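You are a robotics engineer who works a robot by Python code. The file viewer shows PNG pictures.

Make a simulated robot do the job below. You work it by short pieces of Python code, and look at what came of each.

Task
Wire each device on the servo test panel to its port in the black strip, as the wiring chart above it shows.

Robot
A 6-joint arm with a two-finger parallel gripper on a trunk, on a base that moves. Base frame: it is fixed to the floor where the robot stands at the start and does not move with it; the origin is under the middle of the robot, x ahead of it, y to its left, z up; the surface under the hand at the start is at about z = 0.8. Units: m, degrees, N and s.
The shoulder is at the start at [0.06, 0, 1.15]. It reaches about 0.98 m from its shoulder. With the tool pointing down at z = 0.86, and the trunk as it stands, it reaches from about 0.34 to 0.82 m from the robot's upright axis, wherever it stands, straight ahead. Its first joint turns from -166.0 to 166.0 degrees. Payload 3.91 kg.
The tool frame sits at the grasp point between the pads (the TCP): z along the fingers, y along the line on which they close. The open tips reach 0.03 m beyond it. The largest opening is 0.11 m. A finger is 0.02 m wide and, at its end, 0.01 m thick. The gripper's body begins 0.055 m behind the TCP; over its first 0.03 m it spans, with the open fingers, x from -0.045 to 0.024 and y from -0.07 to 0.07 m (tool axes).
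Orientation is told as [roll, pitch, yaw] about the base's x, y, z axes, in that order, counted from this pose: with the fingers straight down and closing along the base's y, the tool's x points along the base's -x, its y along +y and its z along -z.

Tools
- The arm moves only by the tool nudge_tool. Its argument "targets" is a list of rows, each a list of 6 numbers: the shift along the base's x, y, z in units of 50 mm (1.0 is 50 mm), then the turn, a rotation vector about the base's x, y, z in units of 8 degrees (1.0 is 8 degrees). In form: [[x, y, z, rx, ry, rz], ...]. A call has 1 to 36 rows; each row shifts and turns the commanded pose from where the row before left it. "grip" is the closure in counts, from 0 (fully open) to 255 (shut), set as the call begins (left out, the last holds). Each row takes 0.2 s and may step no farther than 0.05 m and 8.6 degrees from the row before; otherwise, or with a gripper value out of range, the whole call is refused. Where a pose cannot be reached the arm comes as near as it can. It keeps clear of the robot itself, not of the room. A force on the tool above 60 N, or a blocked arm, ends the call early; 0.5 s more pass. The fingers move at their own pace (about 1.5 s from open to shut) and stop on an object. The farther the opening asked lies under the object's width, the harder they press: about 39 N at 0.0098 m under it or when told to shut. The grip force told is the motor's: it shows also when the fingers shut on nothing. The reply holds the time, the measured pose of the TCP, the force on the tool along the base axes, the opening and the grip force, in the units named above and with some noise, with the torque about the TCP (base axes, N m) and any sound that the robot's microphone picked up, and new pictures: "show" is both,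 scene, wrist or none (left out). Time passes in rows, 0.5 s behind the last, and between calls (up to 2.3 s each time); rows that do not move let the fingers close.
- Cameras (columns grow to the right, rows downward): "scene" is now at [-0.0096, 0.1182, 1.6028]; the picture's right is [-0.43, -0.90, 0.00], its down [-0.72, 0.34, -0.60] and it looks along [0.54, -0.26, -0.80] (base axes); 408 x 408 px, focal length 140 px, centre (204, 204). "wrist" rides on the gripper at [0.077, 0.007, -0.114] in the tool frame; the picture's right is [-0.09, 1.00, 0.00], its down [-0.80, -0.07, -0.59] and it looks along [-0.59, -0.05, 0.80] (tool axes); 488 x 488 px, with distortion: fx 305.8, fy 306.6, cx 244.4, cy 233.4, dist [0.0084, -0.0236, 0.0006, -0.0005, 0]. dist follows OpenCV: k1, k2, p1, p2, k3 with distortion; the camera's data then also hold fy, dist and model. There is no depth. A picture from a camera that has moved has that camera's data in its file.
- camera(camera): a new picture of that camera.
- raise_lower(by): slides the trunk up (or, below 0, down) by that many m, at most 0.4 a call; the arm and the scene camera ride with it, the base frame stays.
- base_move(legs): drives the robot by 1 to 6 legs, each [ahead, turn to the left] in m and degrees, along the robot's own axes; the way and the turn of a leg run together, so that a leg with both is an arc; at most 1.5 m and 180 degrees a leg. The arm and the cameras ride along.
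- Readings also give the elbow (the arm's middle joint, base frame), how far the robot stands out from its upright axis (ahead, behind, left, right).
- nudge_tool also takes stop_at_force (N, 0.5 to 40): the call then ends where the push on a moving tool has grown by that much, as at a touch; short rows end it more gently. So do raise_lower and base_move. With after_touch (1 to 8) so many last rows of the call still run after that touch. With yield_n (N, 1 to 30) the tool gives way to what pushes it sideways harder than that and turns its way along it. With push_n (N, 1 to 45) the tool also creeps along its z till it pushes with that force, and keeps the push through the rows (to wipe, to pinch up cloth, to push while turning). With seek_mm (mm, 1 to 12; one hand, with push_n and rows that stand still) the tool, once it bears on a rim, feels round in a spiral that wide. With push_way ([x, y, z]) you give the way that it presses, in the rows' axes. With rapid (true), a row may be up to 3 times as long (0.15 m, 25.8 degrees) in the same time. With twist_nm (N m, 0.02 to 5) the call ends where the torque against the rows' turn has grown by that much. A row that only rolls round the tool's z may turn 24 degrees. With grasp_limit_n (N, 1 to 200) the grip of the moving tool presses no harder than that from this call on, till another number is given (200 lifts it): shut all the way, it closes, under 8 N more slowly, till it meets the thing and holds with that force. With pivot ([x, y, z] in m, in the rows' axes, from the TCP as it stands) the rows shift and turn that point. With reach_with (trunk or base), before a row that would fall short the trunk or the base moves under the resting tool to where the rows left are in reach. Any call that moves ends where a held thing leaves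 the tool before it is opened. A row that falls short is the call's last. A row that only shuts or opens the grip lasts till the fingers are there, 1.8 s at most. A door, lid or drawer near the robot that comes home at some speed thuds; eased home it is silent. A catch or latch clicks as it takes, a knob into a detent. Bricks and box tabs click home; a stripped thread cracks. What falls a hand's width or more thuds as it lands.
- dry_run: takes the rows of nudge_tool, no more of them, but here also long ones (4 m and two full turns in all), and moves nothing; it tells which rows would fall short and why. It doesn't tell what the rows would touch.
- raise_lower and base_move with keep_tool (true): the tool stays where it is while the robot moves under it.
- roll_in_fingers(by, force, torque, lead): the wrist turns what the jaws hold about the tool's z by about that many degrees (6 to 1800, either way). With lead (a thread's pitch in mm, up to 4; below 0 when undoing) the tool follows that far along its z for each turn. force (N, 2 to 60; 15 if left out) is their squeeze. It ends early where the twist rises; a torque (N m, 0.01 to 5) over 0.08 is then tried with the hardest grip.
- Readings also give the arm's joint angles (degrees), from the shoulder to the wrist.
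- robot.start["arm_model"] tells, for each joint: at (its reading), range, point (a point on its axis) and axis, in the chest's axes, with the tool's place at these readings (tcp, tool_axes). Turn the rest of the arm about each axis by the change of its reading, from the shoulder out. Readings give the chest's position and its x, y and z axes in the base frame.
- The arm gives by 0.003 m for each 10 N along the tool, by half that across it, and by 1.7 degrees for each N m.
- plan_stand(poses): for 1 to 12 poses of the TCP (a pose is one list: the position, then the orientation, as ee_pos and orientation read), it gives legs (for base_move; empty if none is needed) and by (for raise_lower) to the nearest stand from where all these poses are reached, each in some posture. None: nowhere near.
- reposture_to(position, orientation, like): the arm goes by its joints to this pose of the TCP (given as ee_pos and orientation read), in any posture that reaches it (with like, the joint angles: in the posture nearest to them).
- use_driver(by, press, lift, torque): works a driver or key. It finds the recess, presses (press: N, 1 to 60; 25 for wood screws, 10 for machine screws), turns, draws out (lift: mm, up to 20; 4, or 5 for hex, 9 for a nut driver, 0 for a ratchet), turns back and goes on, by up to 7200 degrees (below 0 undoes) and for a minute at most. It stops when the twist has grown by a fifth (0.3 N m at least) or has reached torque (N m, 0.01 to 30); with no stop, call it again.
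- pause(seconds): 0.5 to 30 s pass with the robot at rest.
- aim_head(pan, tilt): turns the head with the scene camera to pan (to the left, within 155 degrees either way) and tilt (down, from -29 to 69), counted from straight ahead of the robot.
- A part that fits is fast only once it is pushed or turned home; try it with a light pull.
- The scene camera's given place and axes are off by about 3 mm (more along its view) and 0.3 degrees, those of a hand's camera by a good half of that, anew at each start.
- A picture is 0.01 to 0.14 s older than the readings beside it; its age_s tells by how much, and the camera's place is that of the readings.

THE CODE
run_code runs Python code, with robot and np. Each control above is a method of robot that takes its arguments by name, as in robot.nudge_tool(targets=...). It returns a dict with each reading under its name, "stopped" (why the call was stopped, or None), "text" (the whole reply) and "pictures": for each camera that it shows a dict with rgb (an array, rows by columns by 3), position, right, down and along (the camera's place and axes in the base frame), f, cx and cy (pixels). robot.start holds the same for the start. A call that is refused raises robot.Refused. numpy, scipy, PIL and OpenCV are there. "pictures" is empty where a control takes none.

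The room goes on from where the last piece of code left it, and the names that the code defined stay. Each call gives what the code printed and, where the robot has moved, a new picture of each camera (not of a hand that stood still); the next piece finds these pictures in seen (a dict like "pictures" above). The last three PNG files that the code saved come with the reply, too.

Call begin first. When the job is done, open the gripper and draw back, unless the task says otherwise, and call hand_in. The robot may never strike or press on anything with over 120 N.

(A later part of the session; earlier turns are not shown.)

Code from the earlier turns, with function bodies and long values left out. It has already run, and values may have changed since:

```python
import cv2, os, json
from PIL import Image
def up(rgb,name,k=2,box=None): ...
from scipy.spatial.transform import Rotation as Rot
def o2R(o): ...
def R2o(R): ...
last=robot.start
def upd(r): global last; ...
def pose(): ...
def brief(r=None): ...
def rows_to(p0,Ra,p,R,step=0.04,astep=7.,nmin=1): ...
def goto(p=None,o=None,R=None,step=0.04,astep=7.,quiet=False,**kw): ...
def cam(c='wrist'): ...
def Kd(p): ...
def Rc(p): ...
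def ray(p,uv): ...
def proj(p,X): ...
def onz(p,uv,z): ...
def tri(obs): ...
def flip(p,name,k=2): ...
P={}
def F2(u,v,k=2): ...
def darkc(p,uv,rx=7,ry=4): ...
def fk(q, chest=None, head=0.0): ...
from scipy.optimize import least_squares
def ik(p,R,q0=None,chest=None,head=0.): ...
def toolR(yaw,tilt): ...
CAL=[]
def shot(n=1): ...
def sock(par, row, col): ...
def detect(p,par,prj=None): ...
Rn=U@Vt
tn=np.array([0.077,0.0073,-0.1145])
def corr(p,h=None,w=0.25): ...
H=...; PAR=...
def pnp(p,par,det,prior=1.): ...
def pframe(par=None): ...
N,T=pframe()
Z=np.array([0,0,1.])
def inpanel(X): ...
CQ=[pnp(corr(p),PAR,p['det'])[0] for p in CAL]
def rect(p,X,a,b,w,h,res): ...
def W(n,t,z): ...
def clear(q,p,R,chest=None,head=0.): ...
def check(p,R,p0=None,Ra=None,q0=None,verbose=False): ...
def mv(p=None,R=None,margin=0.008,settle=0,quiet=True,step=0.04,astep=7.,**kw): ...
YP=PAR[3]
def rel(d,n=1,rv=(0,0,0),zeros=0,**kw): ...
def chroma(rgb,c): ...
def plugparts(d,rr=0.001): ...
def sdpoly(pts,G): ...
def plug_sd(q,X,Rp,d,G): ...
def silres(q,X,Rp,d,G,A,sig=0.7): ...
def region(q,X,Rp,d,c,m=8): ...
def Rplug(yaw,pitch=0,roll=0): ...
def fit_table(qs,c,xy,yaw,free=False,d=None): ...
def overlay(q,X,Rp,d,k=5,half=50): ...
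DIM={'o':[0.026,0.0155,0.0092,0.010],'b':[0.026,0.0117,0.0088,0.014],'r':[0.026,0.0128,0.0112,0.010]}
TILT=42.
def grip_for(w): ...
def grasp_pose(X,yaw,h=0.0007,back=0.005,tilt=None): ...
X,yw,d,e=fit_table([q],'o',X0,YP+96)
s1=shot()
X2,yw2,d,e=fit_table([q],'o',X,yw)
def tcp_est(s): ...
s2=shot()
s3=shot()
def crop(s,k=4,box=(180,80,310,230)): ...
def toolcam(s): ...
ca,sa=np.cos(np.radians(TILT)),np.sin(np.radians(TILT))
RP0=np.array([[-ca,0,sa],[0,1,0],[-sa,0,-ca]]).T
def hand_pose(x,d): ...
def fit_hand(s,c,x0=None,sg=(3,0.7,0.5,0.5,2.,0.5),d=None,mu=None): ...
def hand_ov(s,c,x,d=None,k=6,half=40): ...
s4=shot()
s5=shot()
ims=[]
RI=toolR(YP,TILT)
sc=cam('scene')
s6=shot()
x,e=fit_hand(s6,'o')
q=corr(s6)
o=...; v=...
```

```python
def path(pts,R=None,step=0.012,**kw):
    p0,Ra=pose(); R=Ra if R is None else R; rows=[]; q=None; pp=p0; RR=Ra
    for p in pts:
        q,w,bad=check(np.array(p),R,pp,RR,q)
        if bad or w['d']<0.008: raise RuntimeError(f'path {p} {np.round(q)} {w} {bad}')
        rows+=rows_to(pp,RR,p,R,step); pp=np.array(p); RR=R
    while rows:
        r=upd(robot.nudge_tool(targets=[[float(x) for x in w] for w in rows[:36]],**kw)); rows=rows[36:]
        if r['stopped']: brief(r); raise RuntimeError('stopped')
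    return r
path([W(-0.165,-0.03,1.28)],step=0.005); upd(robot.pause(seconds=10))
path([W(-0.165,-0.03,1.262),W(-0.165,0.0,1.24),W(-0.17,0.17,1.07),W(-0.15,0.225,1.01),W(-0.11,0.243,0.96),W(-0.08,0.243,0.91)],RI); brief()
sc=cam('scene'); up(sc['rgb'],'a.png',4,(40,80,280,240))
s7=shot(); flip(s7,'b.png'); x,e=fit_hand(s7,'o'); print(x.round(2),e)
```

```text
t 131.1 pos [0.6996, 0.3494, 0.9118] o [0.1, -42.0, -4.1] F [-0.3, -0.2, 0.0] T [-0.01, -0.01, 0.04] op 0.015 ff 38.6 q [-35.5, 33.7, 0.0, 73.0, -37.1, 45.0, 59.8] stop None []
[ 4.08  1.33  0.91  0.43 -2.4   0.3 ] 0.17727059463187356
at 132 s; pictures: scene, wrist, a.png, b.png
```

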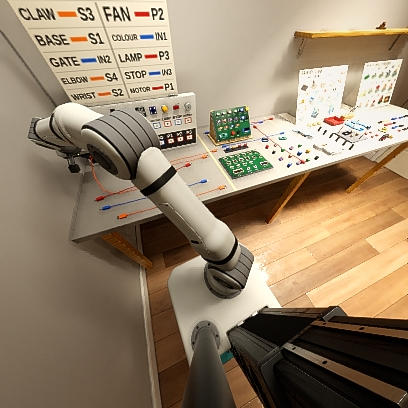

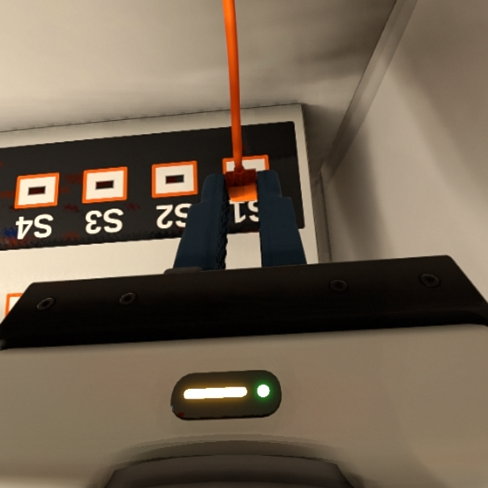

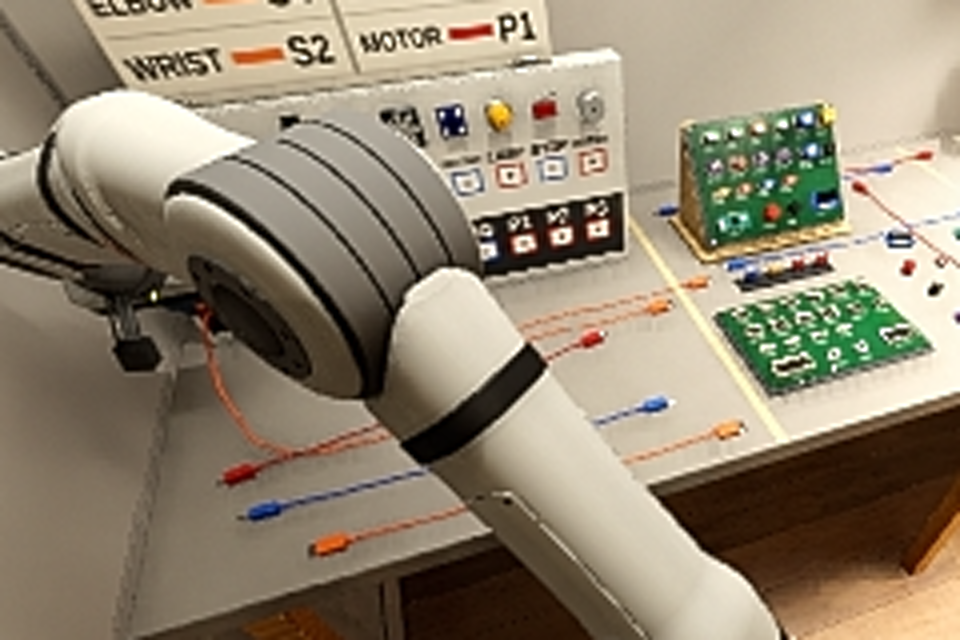

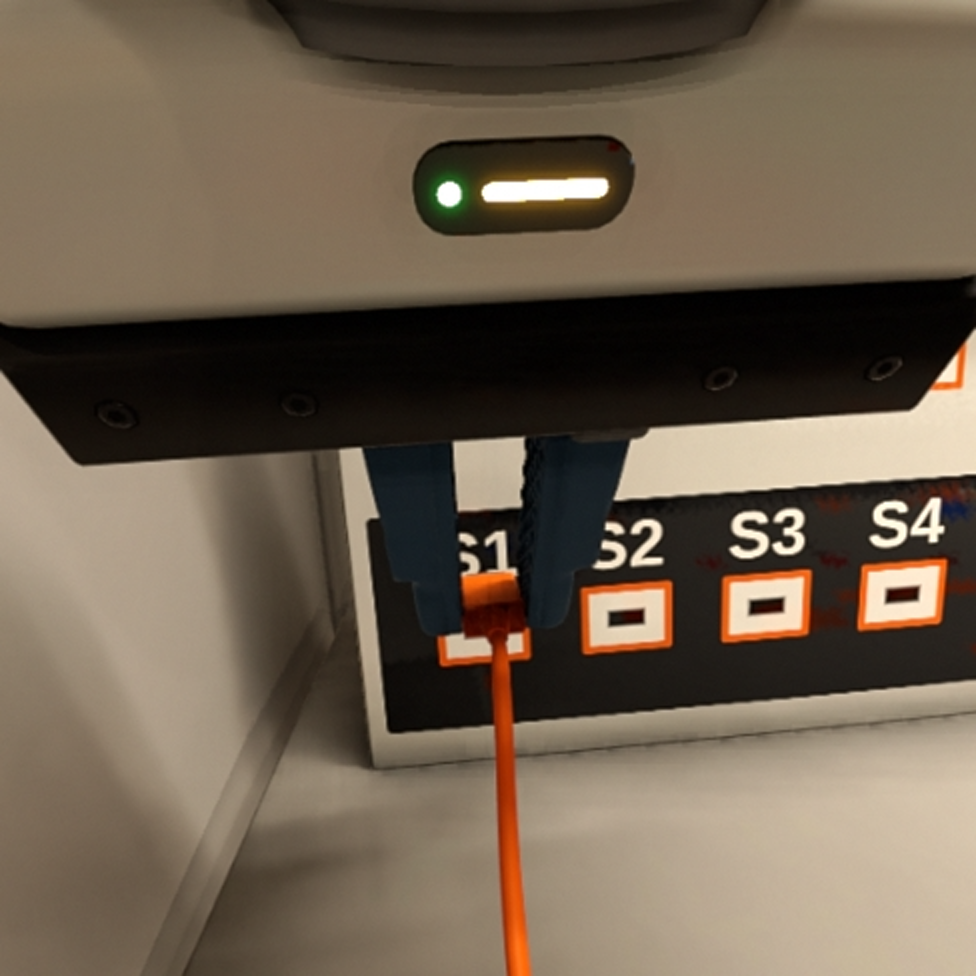

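```python
def prof(s,c,x,ys,d=None):
    # profile along the image of the plug's vertical plane; returns v-coordinate (plug up, mm at the rear face) and rgb
    d=DIM[c] if d is None else d; q=toolcam(s); X,Rp=hand_pose(x,d)
    us=np.arange(-10,20,0.1)/1000; out=[]
    for y in ys:
        Pw=X+np.c_[np.full(len(us),-d[0]/2),np.full(len(us),y/1000),us]@Rp.T
        uv=proj(q,Pw).astype(np.float32)
        out.append(cv2.remap(s['rgb'].astype(np.float32),uv[None,:,0],uv[None,:,1],cv2.INTER_CUBIC)[0])
    return us*1000,np.mean(out,0)
from scipy.ndimage import gaussian_filter1d
from scipy.signal import find_peaks
x0=np.array([0,1.5,0,0,0,0])
for nm,s in [('s3',s3),('s4',s4),('s5',s5),('s6',s6),('s7',s7)]:
    for ys in ([4.5,5,5.5],[-4,-4.5,-5]):
        u,pr=prof(s,'o',x0,ys); g=np.linalg.norm(gaussian_filter1d(pr,3,axis=0,order=1),axis=1)
        pk,_=find_peaks(g,height=0.6); print(nm,[(round(u[i],1),round(float(g[i]),1)) for i in pk])
Image.fromarray(np.hstack([crop(s,8,(220,160,265,210)) for s in (s4,s5,s6,s7)])).save('a.png')
```

```text
s3 [(np.float64(-7.9), 1.2), (np.float64(-6.5), 1.1), (np.float64(-5.6), 1.0), (np.float64(-1.4), 1.8), (np.float64(-0.5), 2.0), (np.float64(2.0), 0.9), (np.float64(6.9), 7.3), (np.float64(10.5), 3.8), (np.float64(14.5), 8.6), (np.float64(17.2), 1.1), (np.float64(18.1), 1.3), (np.float64(19.2), 0.7)]
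s3 [(np.float64(-8.6), 2.0), (np.float64(-6.2), 1.4), (np.float64(-4.6), 1.0), (np.float64(-3.3), 0.6), (np.float64(-1.7), 2.3), (np.float64(-0.9), 2.1), (np.float64(-0.2), 2.0), (np.float64(6.4), 8.4), (np.float64(10.0), 0.7), (np.float64(14.4), 7.6), (np.float64(18.9), 1.0)]
s4 [(np.float64(-9.0), 0.7), (np.float64(-7.5), 1.0), (np.float64(-6.2), 1.2), (np.float64(-5.3), 1.1), (np.float64(-3.6), 0.6), (np.float64(-1.4), 1.8), (np.float64(-0.5), 2.0), (np.float64(1.7), 0.9), (np.float64(7.0), 7.7), (np.float64(10.8), 3.9), (np.float64(14.4), 9.1), (np.float64(18.4), 1.4)]
s4 [(np.float64(-9.0), 2.8), (np.float64(-7.9), 2.7), (np.float64(-4.8), 1.1), (np.float64(-1.8), 2.3), (np.float64(-1.0), 2.3), (np.float64(-0.2), 2.1), (np.float64(6.3), 9.2), (np.float64(9.7), 1.0), (np.float64(14.3), 7.8), (np.float64(19.2), 0.9)]
s5 [(np.float64(-9.4), 1.0), (np.float64(-1.1), 15.0), (np.float64(1.2), 0.8), (np.float64(2.4), 1.0), (np.float64(7.1), 5.1), (np.float64(10.4), 3.0), (np.float64(14.6), 8.2)]
s5 [(np.float64(-8.4), 3.4), (np.float64(-6.9), 3.0), (np.float64(-1.1), 14.5), (np.float64(0.3), 1.4), (np.float64(6.4), 5.0), (np.float64(9.4), 1.3), (np.float64(14.4), 8.5)]
s6 [(np.float64(-5.9), 1.2), (np.float64(-4.3), 33.8), (np.float64(-3.1), 1.2), (np.float64(-2.4), 0.8), (np.float64(-1.2), 32.4), (np.float64(0.3), 0.9), (np.float64(5.6), 2.0), (np.float64(7.2), 3.9), (np.float64(9.0), 3.5), (np.float64(11.2), 5.8), (np.float64(14.3), 8.8), (np.float64(14.9), 8.3), (np.float64(16.4), 13.1), (np.float64(17.9), 28.1), (np.float64(19.2), 0.7)]
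s6 [(np.float64(-9.3), 11.3), (np.float64(-8.1), 8.8), (np.float64(-5.3), 0.9), (np.float64(-1.2), 30.7), (np.float64(0.2), 1.4), (np.float64(1.4), 0.6), (np.float64(2.7), 1.2), (np.float64(4.6), 0.7), (np.float64(6.3), 1.0), (np.float64(7.4), 3.5), (np.float64(9.2), 2.4), (np.float64(10.2), 2.8), (np.float64(11.2), 3.2), (np.float64(12.7), 10.7), (np.float64(14.2), 12.1), (np.float64(17.1), 35.8), (np.float64(18.3), 38.9), (np.float64(19.4), 1.7)]
s7 [(np.float64(-8.0), 14.7), (np.float64(-6.2), 17.6), (np.float64(-2.9), 0.8), (np.float64(-1.4), 20.9), (np.float64(2.3), 1.0), (np.float64(7.0), 4.5), (np.float64(10.5), 4.1), (np.float64(14.8), 15.6), (np.float64(16.0), 7.2), (np.float64(17.5), 6.4), (np.float64(19.5), 20.0)]
s7 [(np.float64(-8.1), 14.0), (np.float64(-6.2), 17.0), (np.float64(-2.5), 0.7), (np.float64(-1.1), 24.0), (np.float64(0.4), 0.8), (np.float64(2.5), 0.9), (np.float64(3.4), 0.8), (np.float64(5.6), 0.7), (np.float64(7.1), 3.4), (np.float64(10.3), 2.1), (np.float64(12.5), 11.2), (np.float64(14.2), 10.7), (np.float64(15.5), 28.8), (np.float64(16.8), 0.9), (np.float64(19.4), 0.7)]
at 132 s; pictures: a.png
```

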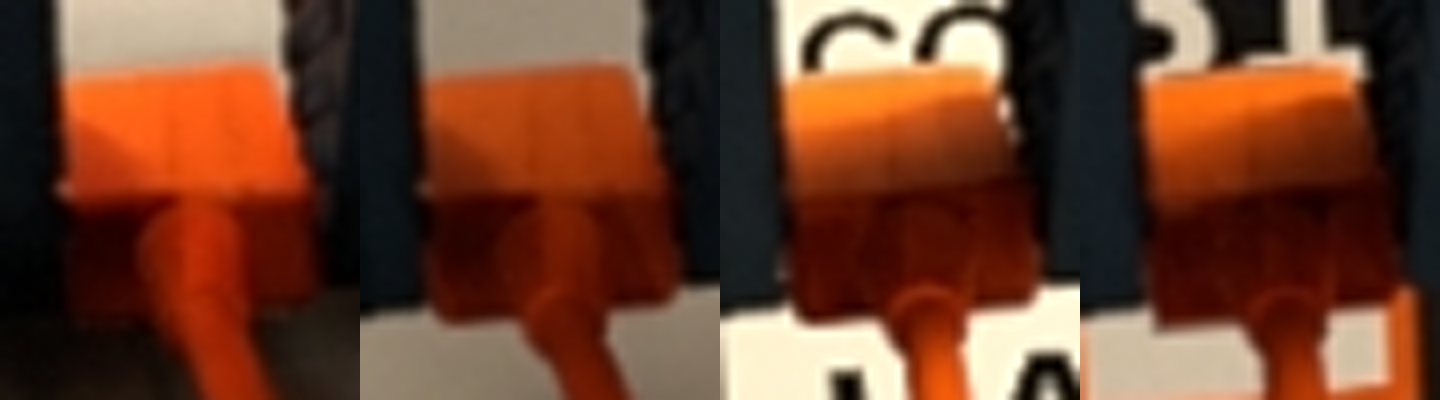

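```python
def fing_ov(s,op,k=5,box=(100,150,390,275)):
    q=toolcam(s); im=cv2.resize(np.clip(s['rgb'][box[1]:box[3],box[0]:box[2]]*1.6,0,255).astype(np.uint8),None,fx=k,fy=k,interpolation=cv2.INTER_CUBIC)
    for sg in(-1,1):
        pts=np.array([[0.01,sg*op/2,-0.02],[0.01,sg*op/2,0.03],[-0.01,sg*op/2,0.03],[-0.01,sg*op/2,-0.02]])
        for pp in (pts,np.array([[0.01,sg*op/2,0.03],[0.01,sg*(op/2+0.01),0.03]])):
            uv=(proj(q,pp)-box[:2]+0.5)*k-0.5; cv2.polylines(im,[(uv*16).astype(np.int32)],False,(0,255,0),1,cv2.LINE_AA,4)
    return im[::-1,::-1]
Image.fromarray(np.vstack([fing_ov(P['start'],0.11,4),fing_ov(P['rb2'],0.067,4),fing_ov(s5,0.015,4)])).save('a.png')
```

```text
at 132 s; pictures: a.png
```

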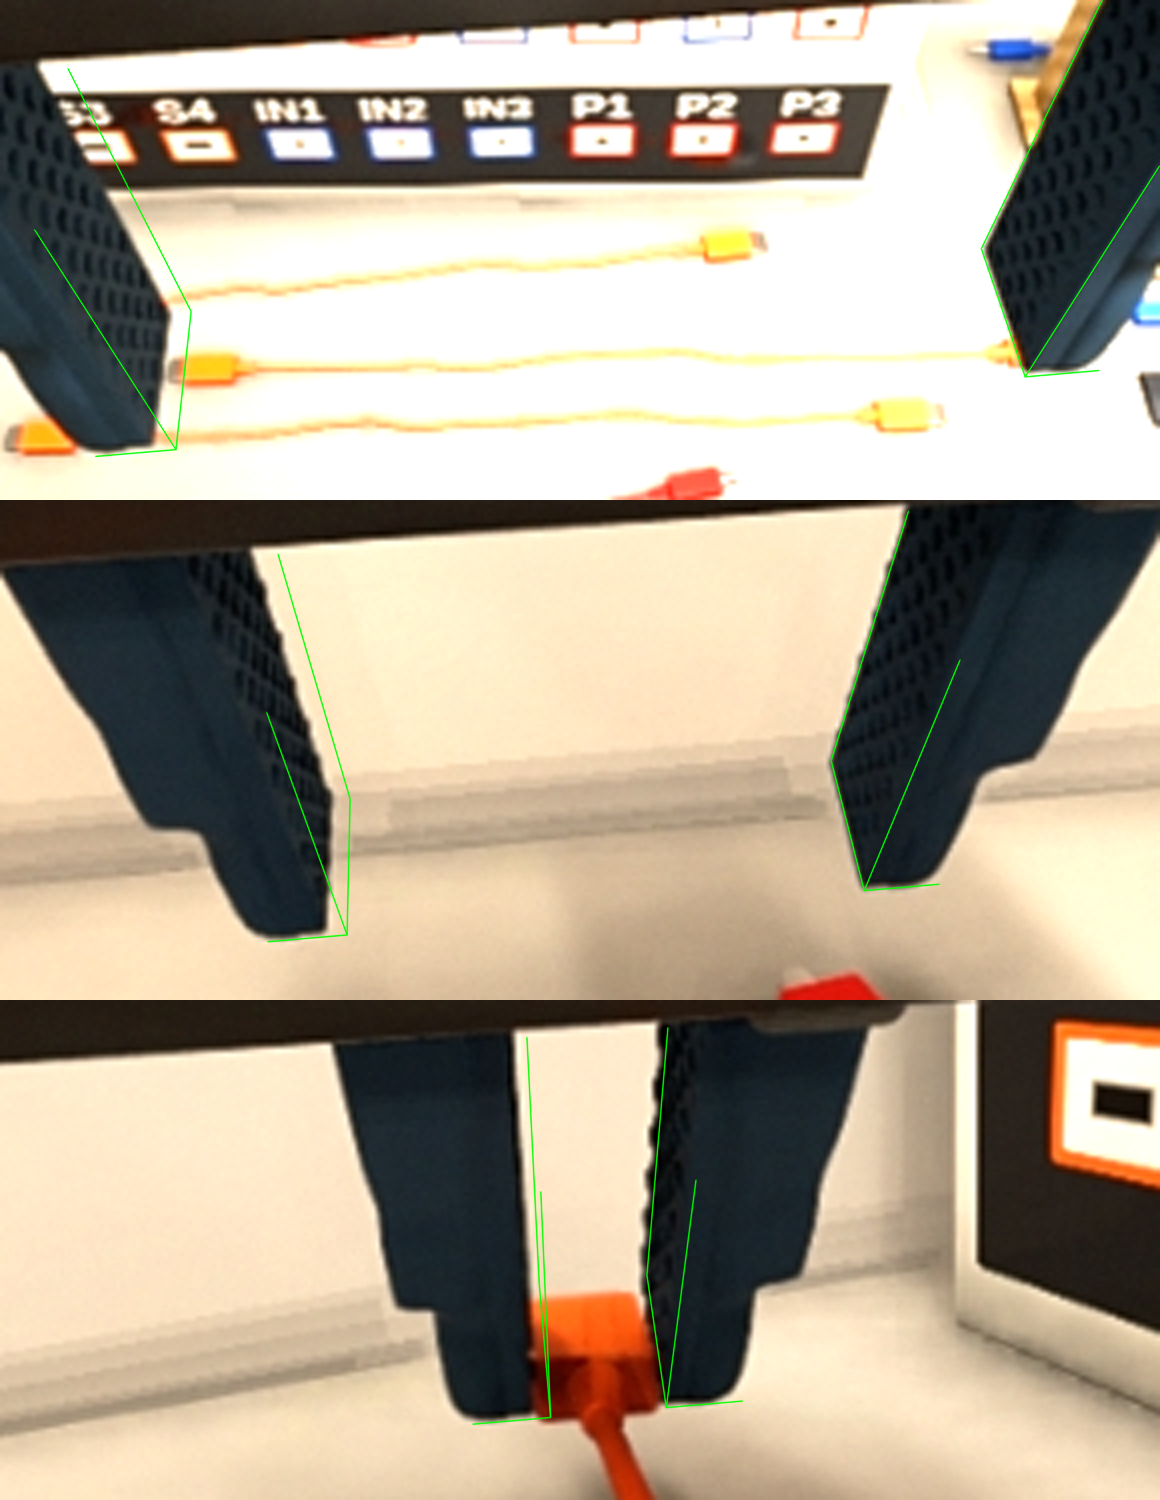

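```python
X3,yw3,d,e=fit_table([corr(s2)],'o',X,yw); print('s2',X3,yw3-YP,e, 'first',X,'second',X2)
pe,Re=tcp_est(s2); print('corner',pe+Re@np.array([0.01,0,0.03]),'f',Re@RP0[:,0])
print('centre rel corner',(X3-(pe+Re@np.array([0.01,0,0.03])))@(Re@RP0))
im1=overlay(corr(s2),X3,Rplug(yw3),d,6,45); im2=overlay(corr(s1),X2,Rplug(yw2),d,6,45)
Image.fromarray(np.hstack([im1,im2])).save('a.png')
for zt in (0.797,0.7985,0.80,0.8015):
    ZT=zt; out=[]
    for s in (s1,s2,CAL[9],CAL[0],P['u1']):
        try:
            Xa,ya,d,e=fit_table([corr(s)],'o',X,yw); out.append(list(inpanel(Xa)[:2].round(4))+[round(e,2)])
        except Exception as ex: pass
    print(zt,np.array(out).tolist())
ZT=0.80
```

```text
s2 [0.7011 0.3286 0.8046] 95.08370526973114 0.08723682289883916 first [0.7004 0.3279 0.8046] second [0.6982 0.3261 0.8046]
corner [0.6983 0.3213 0.8006] f [0.3677 0.9299 0.0018]
centre rel corner [0.0078 0.0002 0.004 ]
0.797 [[-0.0783, 0.2225, 0.17], [-0.0749, 0.2267, 0.09], [-0.0748, 0.2235, 0.09], [-0.0759, 0.222, 0.06], [-0.0758, 0.2231, 0.08]]
0.7985 [[-0.0793, 0.2197, 0.14], [-0.0763, 0.2231, 0.06], [-0.0761, 0.2223, 0.09], [-0.0773, 0.2213, 0.06], [-0.0768, 0.222, 0.07]]
0.8 [[-0.0804, 0.2168, 0.12], [-0.0777, 0.2195, 0.09], [-0.0773, 0.2211, 0.1], [-0.0788, 0.2206, 0.06], [-0.0778, 0.221, 0.07]]
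0.8015 [[-0.0814, 0.214, 0.12], [-0.079, 0.2159, 0.14], [-0.0786, 0.2199, 0.1], [-0.0802, 0.2199, 0.06], [-0.0788, 0.2199, 0.08]]
at 132 s; pictures: a.png
```

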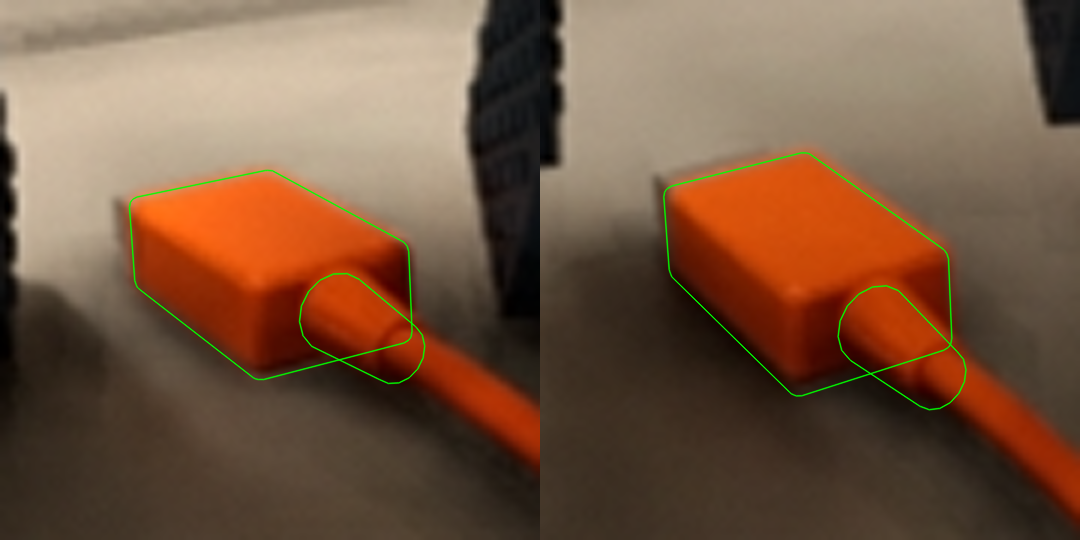

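```python
def samp(img,uv):
    uv=uv.astype(np.float32); return cv2.remap(img,uv[...,0],uv[...,1],cv2.INTER_CUBIC)
def edge_obs(q,X,Rp,d,c,rng=2.5):
    body,rel_=plugparts(d); uv=proj(q,X+body@Rp.T)
    h=cv2.convexHull(uv.astype(np.float32),returnPoints=False)[:,0]; cen=uv.mean(0)
    rl=proj(q,X+np.vstack([rel_,rel_*[1,1.2,1.2]+[-0.01,0,0]])@Rp.T)
    img=q['rgb'].astype(np.float32); out=[]; ts=np.arange(-rng-2,rng+2.01,0.1)
    for i,j in zip(h,np.roll(h,-1)):
        e=uv[j]-uv[i]; ln=np.linalg.norm(e)
        if ln<5: continue
        n=np.array([e[1],-e[0]])/ln
        if (uv[i]-cen)@n<0: n=-n
        al=np.linspace(1.5/ln,1-1.5/ln,max(2,int(ln/1.2))); Pp=uv[i]+al[:,None]*e
        k=(sdpoly(rl,Pp)>2.0)&(Pp.min(1)>5)&(Pp.max(1)<482)
        if not k.any(): continue
        al,Pp=al[k],Pp[k]
        pr=samp(img,Pp[:,None,:]+ts[None,:,None]*n)
        for a,pp,w in zip(al,Pp,pr):
            g=np.linalg.norm(gaussian_filter1d(w,4,axis=0,order=1),axis=1)
            ch=chroma(w,c); lo=np.clip(np.arange(len(ts))-17,0,None); hi=np.clip(np.arange(len(ts))+17,None,len(ts)-1)
            sc=g*np.clip(ch[lo]-ch[hi],0,1)*(np.abs(ts)<=rng); m=int(np.argmax(sc))
            if sc[m]<0.5: continue
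            while 0<m<len(ts)-1 and max(g[m-1],g[m+1])>g[m]: m+=1 if g[m+1]>g[m-1] else -1
            if abs(ts[m])>rng: continue
            o_=w[hi[m]]
            if o_.max()<60 and o_[2]>=o_[0]-4: continue
            out.append((i,j,a,pp+ts[m]*n,n,min(1,g[m]/6)))
    return out
def edge_res(q,X,Rp,d,ob):
    if not ob: return np.zeros(0)
    uv=proj(q,X+plugparts(d)[0]@Rp.T)
    i,j,a,pp,n,w=[np.array(z) for z in zip(*ob)]
    return (((uv[i]*(1-a[:,None])+uv[j]*a[:,None])-pp)*n).sum(1)*w
def refine(qs,un,x,c,prior=lambda x:np.zeros(0),its=3):
    for it in range(its):
        OB=[edge_obs(q,*un(x),c) for q in qs]
        r=least_squares(lambda x:np.concatenate([edge_res(q,*un(x),ob) for q,ob in zip(qs,OB)]+[prior(x)]),x,loss='soft_l1',f_scale=0.3); x=r.x
    return x,np.sqrt(np.mean(r.fun**2)),sum(map(len,OB))
# size calibration with own height per fit
def calib(qs,c,X,yaw):
    un=lambda x:(x[:3]/1000,Rplug(x[3]),list(x[4:7]/1000))
    x0=np.r_[X*1000,yaw,np.array(DIM[c][:3])*1000]
    def f(x): return x
    res=[]
    # each view gets its own small shift
    xs=np.r_[x0,np.zeros(3*len(qs))]
    unk=lambda x,k:((x[:3]+x[7+3*k:10+3*k])/1000,Rplug(x[3]),list(x[4:7]/1000))
    for it in range(4):
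        OB=[edge_obs(q,*unk(xs,k),c,3.5 if it<2 else 2) for k,q in enumerate(qs)]
        r=least_squares(lambda x:np.concatenate([edge_res(q,*unk(x,k),OB[k]) for k,q in enumerate(qs)]+[x[7:]/0.6,[(x[2]-x[6]/2-800)/1.5]]),xs,loss='soft_l1',f_scale=0.3); xs=r.x
    print(c,xs[:7].round(2),'bottom',xs[2]-xs[6]/2,np.sqrt(np.mean(r.fun**2)),[len(o) for o in OB])
    return [overlay(q,*unk(xs,k),4,40) for k,q in enumerate(qs)]
ims=calib([corr(s) for s in(s1,s2,CAL[9],P['u1'])],'o',W(-0.077,0.221,0.804),YP+95.2)[:2]
ims+=calib([corr(P['u1']),CQ[7],CQ[9],corr(P['t0'])],'o',np.array([0.6601,0.1811,0.8045]),85.5)[:1]
ims+=calib([corr(P['rb1']),corr(P['rb2'])],'b',np.array([0.4615,0.3417,0.8044]),85.9)[1:]
ims+=calib([corr(P['rb1']),corr(P['rb2'])],'r',np.array([0.5242,0.3627,0.8056]),95.7)[1:]
Image.fromarray(np.hstack(ims)).save('a.png')
```

```text
o [701.51 330.21 804.07  91.4   26.07  15.79   8.7 ] bottom 799.7237416821789 0.23048230276095177 [83, 79, 50, 91]
o [660.95 180.41 803.79  86.18  24.73  15.75   8.6 ] bottom 799.492717235993 0.3105491832997249 [86, 43, 50, 64]
b [461.46 341.54 804.56  85.59  25.94  11.81   9.19] bottom 799.9700316779996 0.2620088825003899 [87, 83]
r [524.06 362.85 805.51  97.01  25.73  12.51  11.62] bottom 799.7030538317476 0.12222107011504818 [76, 95]
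at 132 s; pictures: a.png
```

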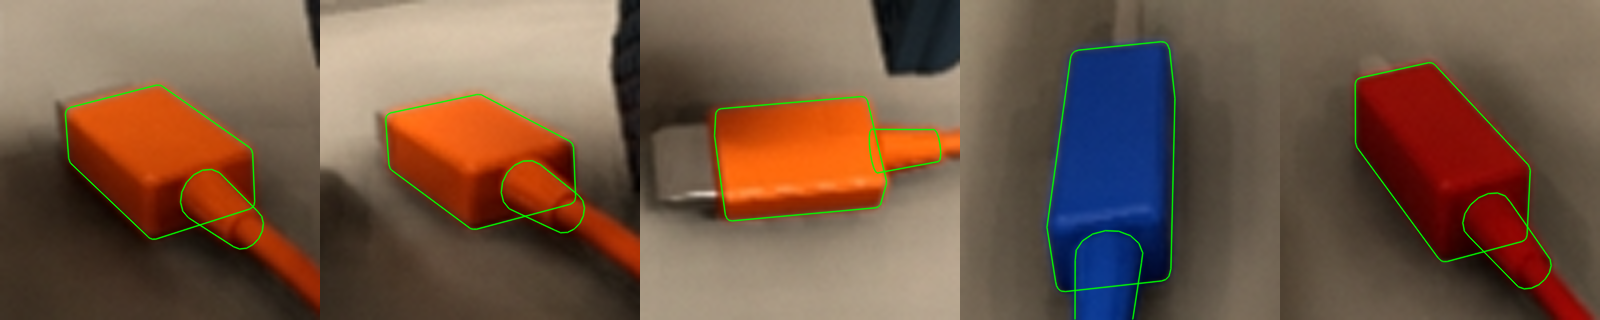

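```python
DIM={'o':[0.026,0.0158,0.0086,0.010],'b':[0.026,0.0118,0.0091,0.014],'r':[0.026,0.0125,0.0116,0.010]}
DY=1.4
MU=np.array([0,DY,0,0,0,0.]); SG=np.array([5,0.4,0.4,0.4,0.8,0.4])
def fit_hand2(ss,c,x0=None,d=None,sg=SG,mu=MU):
    d=DIM[c] if d is None else d
    if x0 is None: x0,_=fit_hand(ss[-1],c,x0=mu,sg=(6,0.3,0.1,0.2,0.2,0.2),d=d,mu=mu)
    return refine([toolcam(s) for s in ss],lambda x:(*hand_pose(x,d),d),np.array(x0,float),c,lambda x:0.3*(x-mu)/sg)
for s in (s4,s5): print(fit_hand2([s],'o'))
xh,e,n=fit_hand2([s5],'o')
def tip_tool(x,c,d=None):
    d=DIM[c] if d is None else d; X,Rp=hand_pose(x,d); return X+Rp[:,0]*(d[0]/2+d[3]),Rp
FILLED=set()
def detect2(q,skip=()):
    det=detect(q,PAR); out={}
    for k,uv in det.items():
        if k in FILLED or k in skip: continue
        if np.linalg.norm(uv-proj(q,sock(PAR,*k)))<5: out[k]=uv
    return out
def locate(s,skip=()):
    q=corr(s); det=detect2(q,skip)
    # throw out holes near the fingers or the cable
    det={k:uv for k,uv in det.items() if not(165<uv[0]<315 and uv[1]>158)}
    for it in range(6):
        if len(det)<1: return q,0,9
        q2,h,e=pnp(q,PAR,det)
        er={k:np.linalg.norm(proj(q2,sock(PAR,*k))-uv) for k,uv in det.items()}; k=max(er,key=er.get)
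        if er[k]<0.3: break
        det.pop(k)
    return q2,len(det),e
def tool_from_cam(q):
    Rw=Rc(q)@Rot.from_rotvec(H[:3]).as_matrix().T; R=Rw@Rn.T
    return q['position']-Rw@H[3:6]-R@tn,R
def tip_err(s,x,c,key,d=None):
    q,n,e=locate(s,[key]); pe,Re=tool_from_cam(q); tp,Rp=tip_tool(x,c,d)
    dd=pe+Re@tp-sock(PAR,*key); B=np.array([N,T,Z]).T
    ang=Rot.from_matrix(B.T@Re@Rp).as_rotvec(degrees=True)
    return dd@B,ang,n,e
def align(x,c,key,gap,its=3,d=None,off=(0,0),tol=0.00025):
    B=np.array([N,T,Z]).T
    for i in range(its+1):
        s=shot(); er,ang,n,e=tip_err(s,x,c,key,d); print('err mm',(er*1000).round(2),'ang',ang.round(2),'n',n,round(e,2))
        dv=np.array([-gap,off[0],off[1]])-er
        if i==its or (np.abs(dv[1:]).max()<tol and abs(dv[0])<0.001 and np.abs(ang).max()<0.6): break
        rv=-B@ang if np.abs(ang).max()>0.4 else np.zeros(3)
        lever=pose()[1]@tip_tool(x,c,d)[0]
        dp=B@dv-np.cross(np.radians(rv),lever)
        r=rel(dp,n=int(max(2,np.linalg.norm(dp)/0.005)),rv=rv,stop_at_force=5)
        if r['stopped']: brief(r); raise RuntimeError('touch in align')
    return s,er
tp,Rp=tip_tool(xh,'o'); print(tp)
mv(sock(PAR,0,1)-0.02*N-RI@tp,RI,step=0.01,quiet=False)
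s8,er=align(xh,'o',(0,1),0.006)
print(fit_hand2([s8],'o'))
Image.fromarray(np.hstack([crop(s8,4,(130,120,330,240)),hand_ov(s8,'o',xh)])).save('a.png')
```

```text
(array([ 6.3123,  1.1057,  0.4433, -1.8695,  0.1802, -0.2185]), np.float64(0.31073265672670625), 54)
(array([ 7.996 ,  1.0206, -0.0968, -0.4441,  1.1399, -0.166 ]), np.float64(0.198244238866113), 51)
[-0.0194  0.0008  0.0511]
t 132.7 pos [0.7122, 0.3539, 0.8795] o [0.0, -42.0, -4.5] F [-0.2, 0.2, -0.1] T [0.0, 0.03, 0.02] op 0.015 ff 39.2 q [-35.3, 36.7, 0.0, 72.6, -38.9, 43.1, 62.3] stop None []
err mm [-20.26   3.19   0.57] ang [-0.21 -1.21 -0.42] n 2 0.01
err mm [-5.67 -1.28 -0.35] ang [-0.16  0.29  0.2 ] n 2 0.03
err mm [-6.26  0.32  0.52] ang [-0.2   0.3   0.12] n 2 0.03
err mm [-6.32 -0.59 -0.49] ang [-0.22  0.29  0.06] n 2 0.04
(array([ 8.1252,  0.9162, -0.4952, -0.3526,  1.8102,  0.006 ]), np.float64(0.484828264636055), 44)
at 137 s; pictures: scene, wrist, a.png
```

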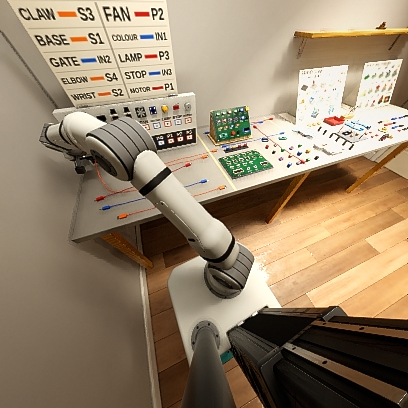

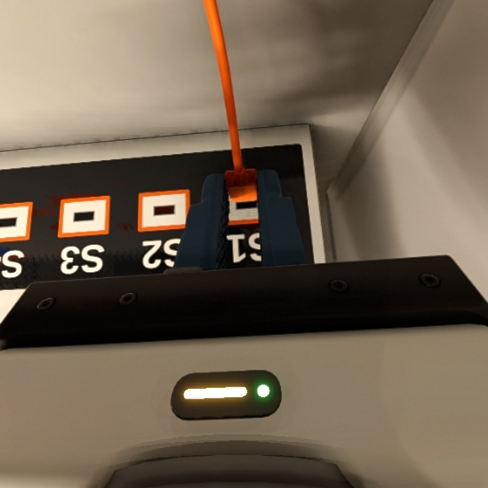

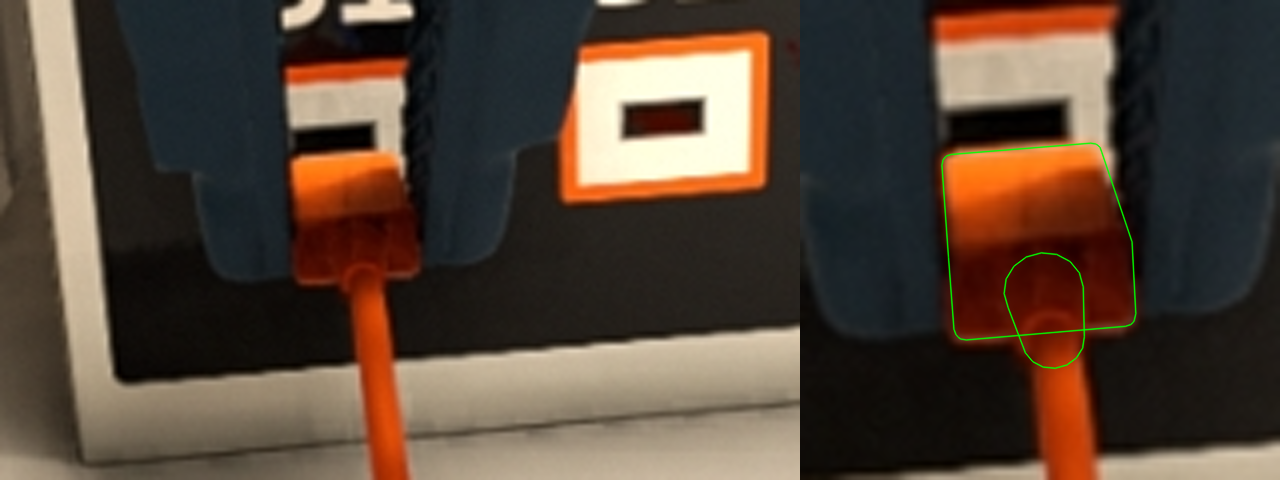

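```python
COL={(0,c):k for c,k in zip(range(1,11),'oooobbbrrr')}; COL.update({(1,c):k for c,k in zip(range(1,11),'ooboorbrbr')})
HW,HH=0.01445,0.0105
def frame_obs(q,rng=2.5,par=None):
    par=PAR if par is None else par; N_,T_=pframe(par)
    img=q['rgb'].astype(np.float32); ts=np.arange(-rng-2,rng+2.01,0.1); ob=[]
    for k,c in COL.items():
        X=sock(par,*k)
        if (X-q['position'])@q['along']<0.06: continue
        u0=proj(q,X)
        if not(-20<u0[0]<508 and -20<u0[1]<275): continue
        pts=[(X+T_*sg*HW+Z*b,T_*sg,0) for sg in(-1,1) for b in np.linspace(-0.008,0.008,7)]+[(X+Z*sg*HH+T_*b,Z*sg,1) for sg in(-1,1) for b in np.linspace(-0.012,0.012,9)]
        Pw=np.array([p[0] for p in pts]); Dn=np.array([p[1] for p in pts])
        uv=proj(q,Pw); tg=proj(q,Pw+np.cross(Dn,N_)*0.001)-uv; nn=np.c_[tg[:,1],-tg[:,0]]; nn/=np.linalg.norm(nn,axis=1)[:,None]
        nn*=np.sign(((proj(q,Pw+Dn*0.001)-uv)*nn).sum(1))[:,None]
        pr=samp(img,uv[:,None,:]+ts[None,:,None]*nn[:,None,:])
        for i,w in enumerate(pr):
            if uv[i].min()<6 or uv[i].max()>481: continue
            l=w[:,0] if c=='b' else w[:,2]
            g=-gaussian_filter1d(l,4,order=1); m=int(np.argmax(g*(np.abs(ts)<=rng)))
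            if g[m]<3 or abs(ts[m])>rng-0.15: continue
            wi,wo=w[m-18],w[m+18]
            if wi.min()<95 or wi.min()<0.6*wi.max() or chroma(wo,c)<0.55 or wo.max()<70: continue
            sub=0.5*(g[m-1]-g[m+1])/(g[m-1]-2*g[m]+g[m+1]-1e-9)
            ob.append((Pw[i],uv[i]+(ts[m]+0.1*sub)*nn[i],nn[i],k))
    return ob
def moved(p,h):
    q=dict(p); Rw=Rc(p); q['position']=p['position']+Rw@h[3:6]; q['right'],q['down'],q['along']=(Rw@Rot.from_rotvec(h[:3]).as_matrix()).T; return q
def locate(s,skip=(),par=None):
    q0=corr(s); x=np.zeros(7); q=q0
    for rng in(4.5,2.0,1.2):
        ob=frame_obs(q,rng,par)
        if len(ob)<12: return q0,len(ob),9
        Pw,uv,nn=[np.array([o[i] for o in ob]) for i in range(3)]
        f=lambda x:np.r_[(((proj(moved(q0,x),Pw)-uv)*nn).sum(1)+x[6])/0.25,x[:3]/np.radians(0.2),x[3:6]/0.001,x[6]/0.3]
        r=least_squares(f,x,loss='soft_l1',f_scale=1.,x_scale=[.003]*3+[.001]*3+[.3]); x=r.x; q=moved(q0,x)
    return q,len(ob),np.sqrt(np.mean(r.fun[:-7]**2))*0.25
for p,qq in zip(CAL,CQ):
    q,n,e=locate(p); X=qq['position']+qq['along']*0.2; Xc=(X-q['position'])@Rc(q)
    X=sock(PAR,*list(p['det'])[len(p['det'])//2]); print(n,round(e,2),(((X-q['position'])@Rc(q)-(X-qq['position'])@Rc(qq))*1000).round(2))
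print(tip_err(s8,xh,'o',(0,1)))
for i in range(2): print(tip_err(shot(),xh,'o',(0,1)))
```

```text
410 0.16 [-0.11 -0.06  0.32]
237 0.14 [-0.11 -0.07  0.42]
361 0.16 [-0.15 -0.04  0.22]
282 0.16 [-0.3   0.06  0.27]
260 0.18 [-0.26 -0.02  0.33]
367 0.14 [-0.17  0.07  0.15]
320 0.17 [0.04 0.02 0.39]
326 0.14 [ 0.   -0.01  0.3 ]
267 0.15 [-0.15 -0.02  0.39]
347 0.17 [-0.12 -0.01  0.36]
205 0.15 [-0.12 -0.02  0.34]
(array([-0.0072, -0.0002, -0.0001]), array([-0.1783,  0.2686,  0.1713]), 83, np.float64(0.11587190592111754))
(array([-0.007 , -0.0003, -0.0002]), array([-0.1829,  0.2671,  0.1345]), 83, np.float64(0.12428653717512599))
(array([-0.0071, -0.0003, -0.0002]), array([-0.1905,  0.2665,  0.1279]), 83, np.float64(0.12339046453031087))
at 138 s; pictures: scene, wrist
```

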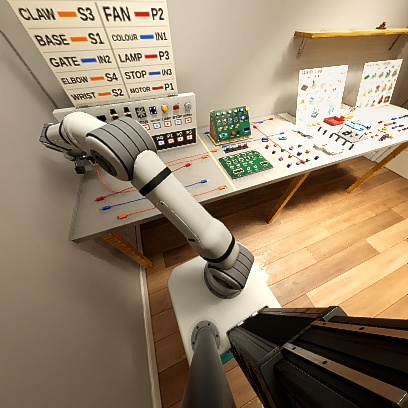

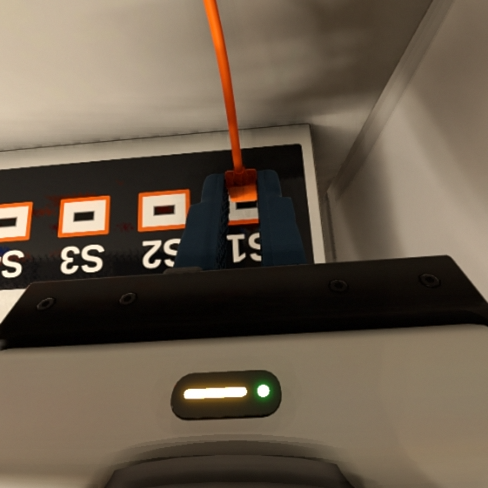

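```python
B=np.array([N,T,Z]).T
def fp(r=None): r=r or last; return (np.array(r['contact_force'])@B).round(1)
def extra(r):
    keys=('clock','ee_pos','orientation','contact_force','wrist_torque','opening','finger_force','joint','elbow','trunk','robot x','stands','chest','head')
    return [l for l in r['text'].split('\n') if not l.startswith(keys)]
s9,er=align(xh,'o',(0,1),0.002,its=2)
for i in range(5):
    r=rel(N*0.002,n=4,stop_at_force=4); s=shot(); er,ang,n,e=tip_err(s,xh,'o',(0,1)); print((er*1000).round(2),fp(r),fp(),extra(r))
    if r['stopped']: break
Image.fromarray(np.hstack([crop(s,4,(130,120,330,240)),hand_ov(s,'o',xh)])).save('a.png')
```

```text
err mm [-7.01 -0.29 -0.16] ang [-0.18  0.28  0.13] n 83 0.12
err mm [-1.91 -0.06 -0.57] ang [-0.2   0.24  0.12] n 83 0.13
err mm [-0.65 -0.41 -0.96] ang [-0.21  0.26  0.1 ] n 82 0.13
[2.03 0.13 0.91] [-0.  -0.8  0.8] [ 0.1  0.  -0.4] []
[3.17 0.31 1.39] [-0.4  0.5 -0.8] [ 0.3 -0.1 -0.4] []
[3.44 1.25 0.76] [ 0.3  0.1 -0.2] [-1.5 -0.2 -1. ] []
[5.47 0.61 0.77] [-0.  -1.1  0.2] [ 0.8 -0.6  0.4] ["stopped in row 4: the force on the tool changed by as much as was asked; the commanded pose now lies on the row's line, as far along as the tool got"]
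at 148 s; pictures: scene, wrist, a.png
```

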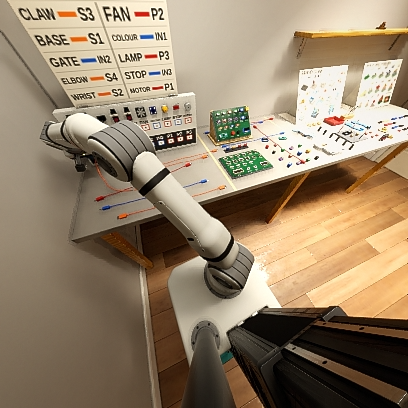

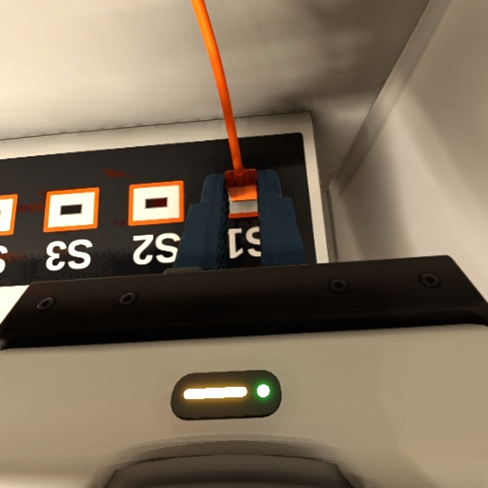

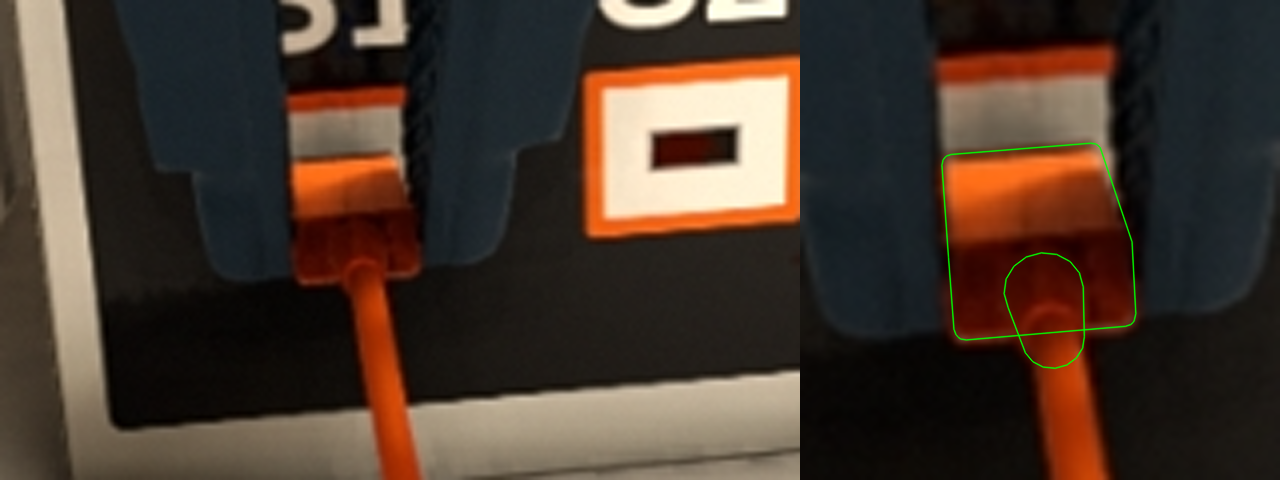

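```python
print(fit_hand2([s],'o',xh,sg=np.array([5,.4,.4,.4,3,.4])))
for i in range(4):
    r=rel(N*0.002-(Z*0.0004+T*0.0003)*(i==0),n=4,stop_at_force=12); s=shot(); er,ang,n,e=tip_err(s,xh,'o',(0,1)); print((er*1000).round(2),fp(r),fp(),extra(r),extra(last))
    if r['stopped']: break
Image.fromarray(np.hstack([crop(s,4,(130,120,330,240)),hand_ov(s,'o',xh)])).save('a.png')
```

```text
(array([ 7.8384,  0.9431, -0.7213, -0.3835, -0.0921,  0.0178]), np.float64(0.3061365295025944), 45)
[5.62 0.56 0.7 ] [-2.4 -0.8 -0.4] [-2.9 -2.3  0.4] [] ['mean force: [-3.19, -1.37, 0.3]']
[6.78 0.25 0.62] [-7.2 -0.6  1.4] [-5.8 -0.4  2. ] [] ['mean force: [-6.47, -0.98, 1.69]']
[7.64 0.31 0.53] [-9.  -3.3  0.9] [-8.2 -3.3  1.3] [] ['mean force: [-8.23, -2.82, 0.85]']
[8.88 0.33 0.41] [-11.3  -5.2  -0.4] [-12.6  -4.9   0.9] [] ['mean force: [-12.39, -3.83, -0.13]']
at 154 s; pictures: scene, wrist, a.png
```

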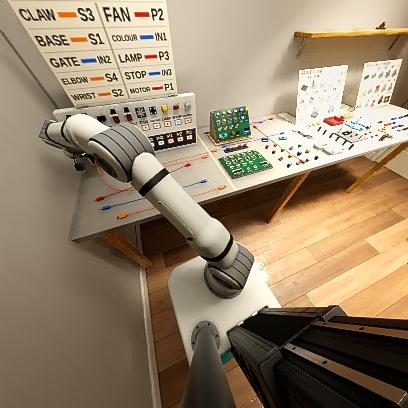

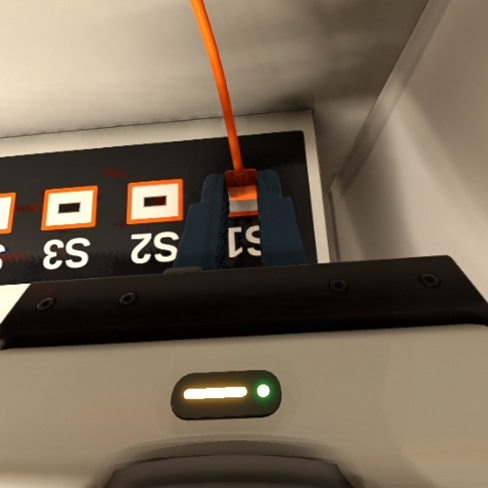

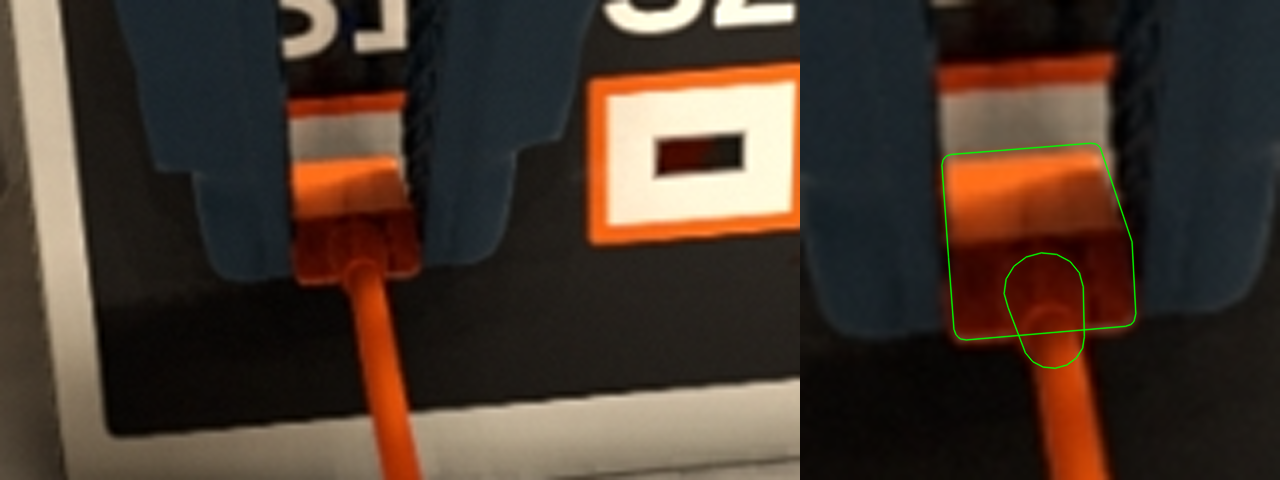

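```python
for i in range(4):
    r=rel(N*0.0015-(T*0.0007)*(i<2),n=3,stop_at_force=12); s=shot(); er,ang,n,e=tip_err(s,xh,'o',(0,1)); print((er*1000).round(2),fp(r),fp(),extra(r),extra(last))
    if r['stopped'] or fp()[0]<-24: break
print(fit_hand2([s],'o',xh,sg=np.array([5,.4,.4,.4,3,.4])))
Image.fromarray(np.hstack([crop(s,4,(130,120,330,240)),hand_ov(s,'o',xh)])).save('a.png')
```

```text
[12.04  0.46  0.39] [-8.8 -3.5  1. ] [-8.4 -3.1  1.1] ['heard: snap'] ['mean force: [-9.47, -2.14, 1.58]']
[12.28  0.42  0.34] [-7.6 -1.8  0.3] [-7.9 -1.4  0.6] [] ['mean force: [-7.86, -0.34, 0.55]']
[12.3   0.47  0.36] [-13.3  -1.5   0. ] [-13.2  -1.1  -0.3] [] ['mean force: [-12.61, -0.02, 0.07]']
[12.32  0.45  0.34] [-18.9  -1.7  -0.3] [-18.1  -2.   -0.8] [] ['mean force: [-18.37, -0.06, -0.4]']
(array([ 6.5128,  0.9354, -0.149 , -0.2611, -0.0507,  0.1072]), np.float64(0.27091787804426587), 48)
at 160 s; pictures: scene, wrist, a.png
```

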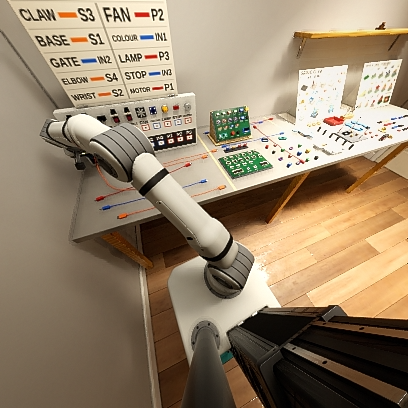

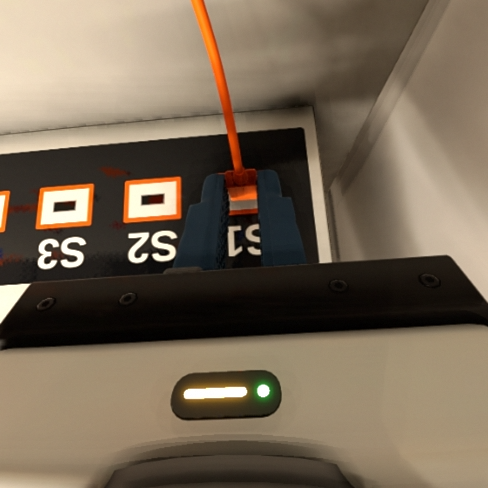

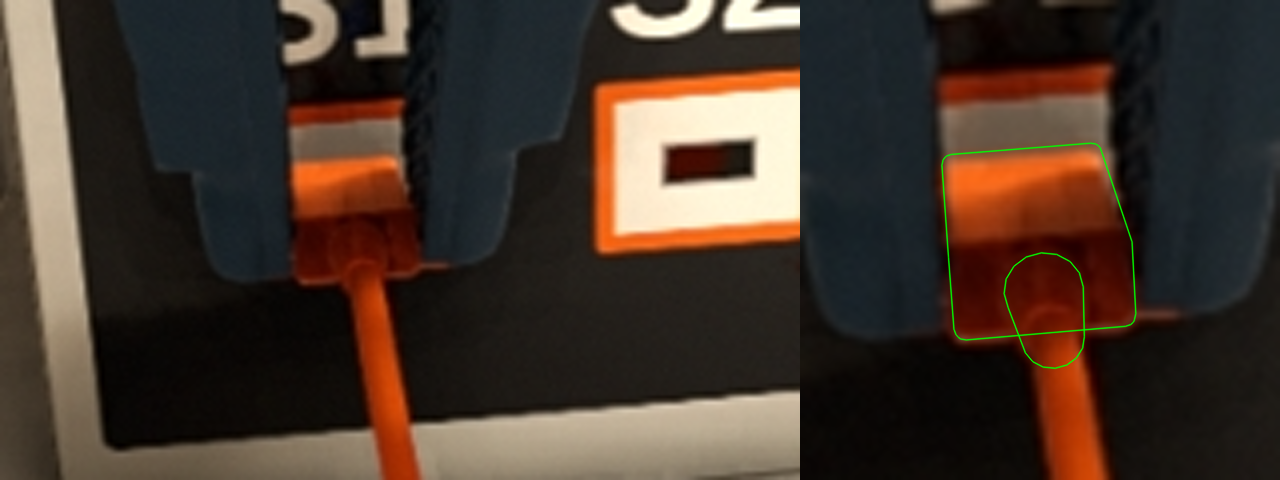

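```python
def meanF(t=0.6):
    r=upd(robot.pause(seconds=t)); l=[l for l in r['text'].split('\n') if l.startswith('mean force')]
    F=np.array(json.loads(l[0].split(':')[1])) if l else np.array(r['contact_force'])
    return F@B
def unload(target=0.,its=6):
    for i in range(its):
        F=meanF(); 
        if abs(F[0]-target)<1.2: break
        d=np.clip((F-[target,0,0])*0.00024,-0.004,0.004); d[1:]*=(np.abs(F[1:])>1.5)*0.7
        rel(B@d,n=2)
    return F
print(unload(3.0)); s=shot(); print((tip_err(s,xh,'o',(0,1))[0]*1000).round(2))
print(unload(0))
upd(robot.nudge_tool(targets=[[0]*6]*4,grip=grip_for(0.027))); brief()
rel(-N*0.012+Z*0.02,n=4); rel(-N*0.03+Z*0.04,n=3); FILLED.add((0,1))
s=shot(); flip(s,'a.png')
mv(W(-0.13,0.06,0.93),toolR(YP+45,15),grip=grip_for(0.06)); mv(W(-0.17,0.09,0.98),toolR(YP,0)); s=shot(); flip(s,'b.png')
```

```text
[ 2.0322  1.8352 -1.5   ]
[12.38  0.42  0.47]
[ 0.2838 -0.419   2.21  ]
t 172.1 pos [0.7453, 0.3491, 0.8802] o [0.0, -40.8, -4.1] F [0.4, 0.5, 0.2] T [0.0, -0.01, 0.01] op 0.0269 ff 0.0 q [-33.0, 40.9, 0.0, 64.7, -33.8, 45.1, 55.1] stop None []
at 179 s; pictures: scene, wrist, a.png, b.png
```

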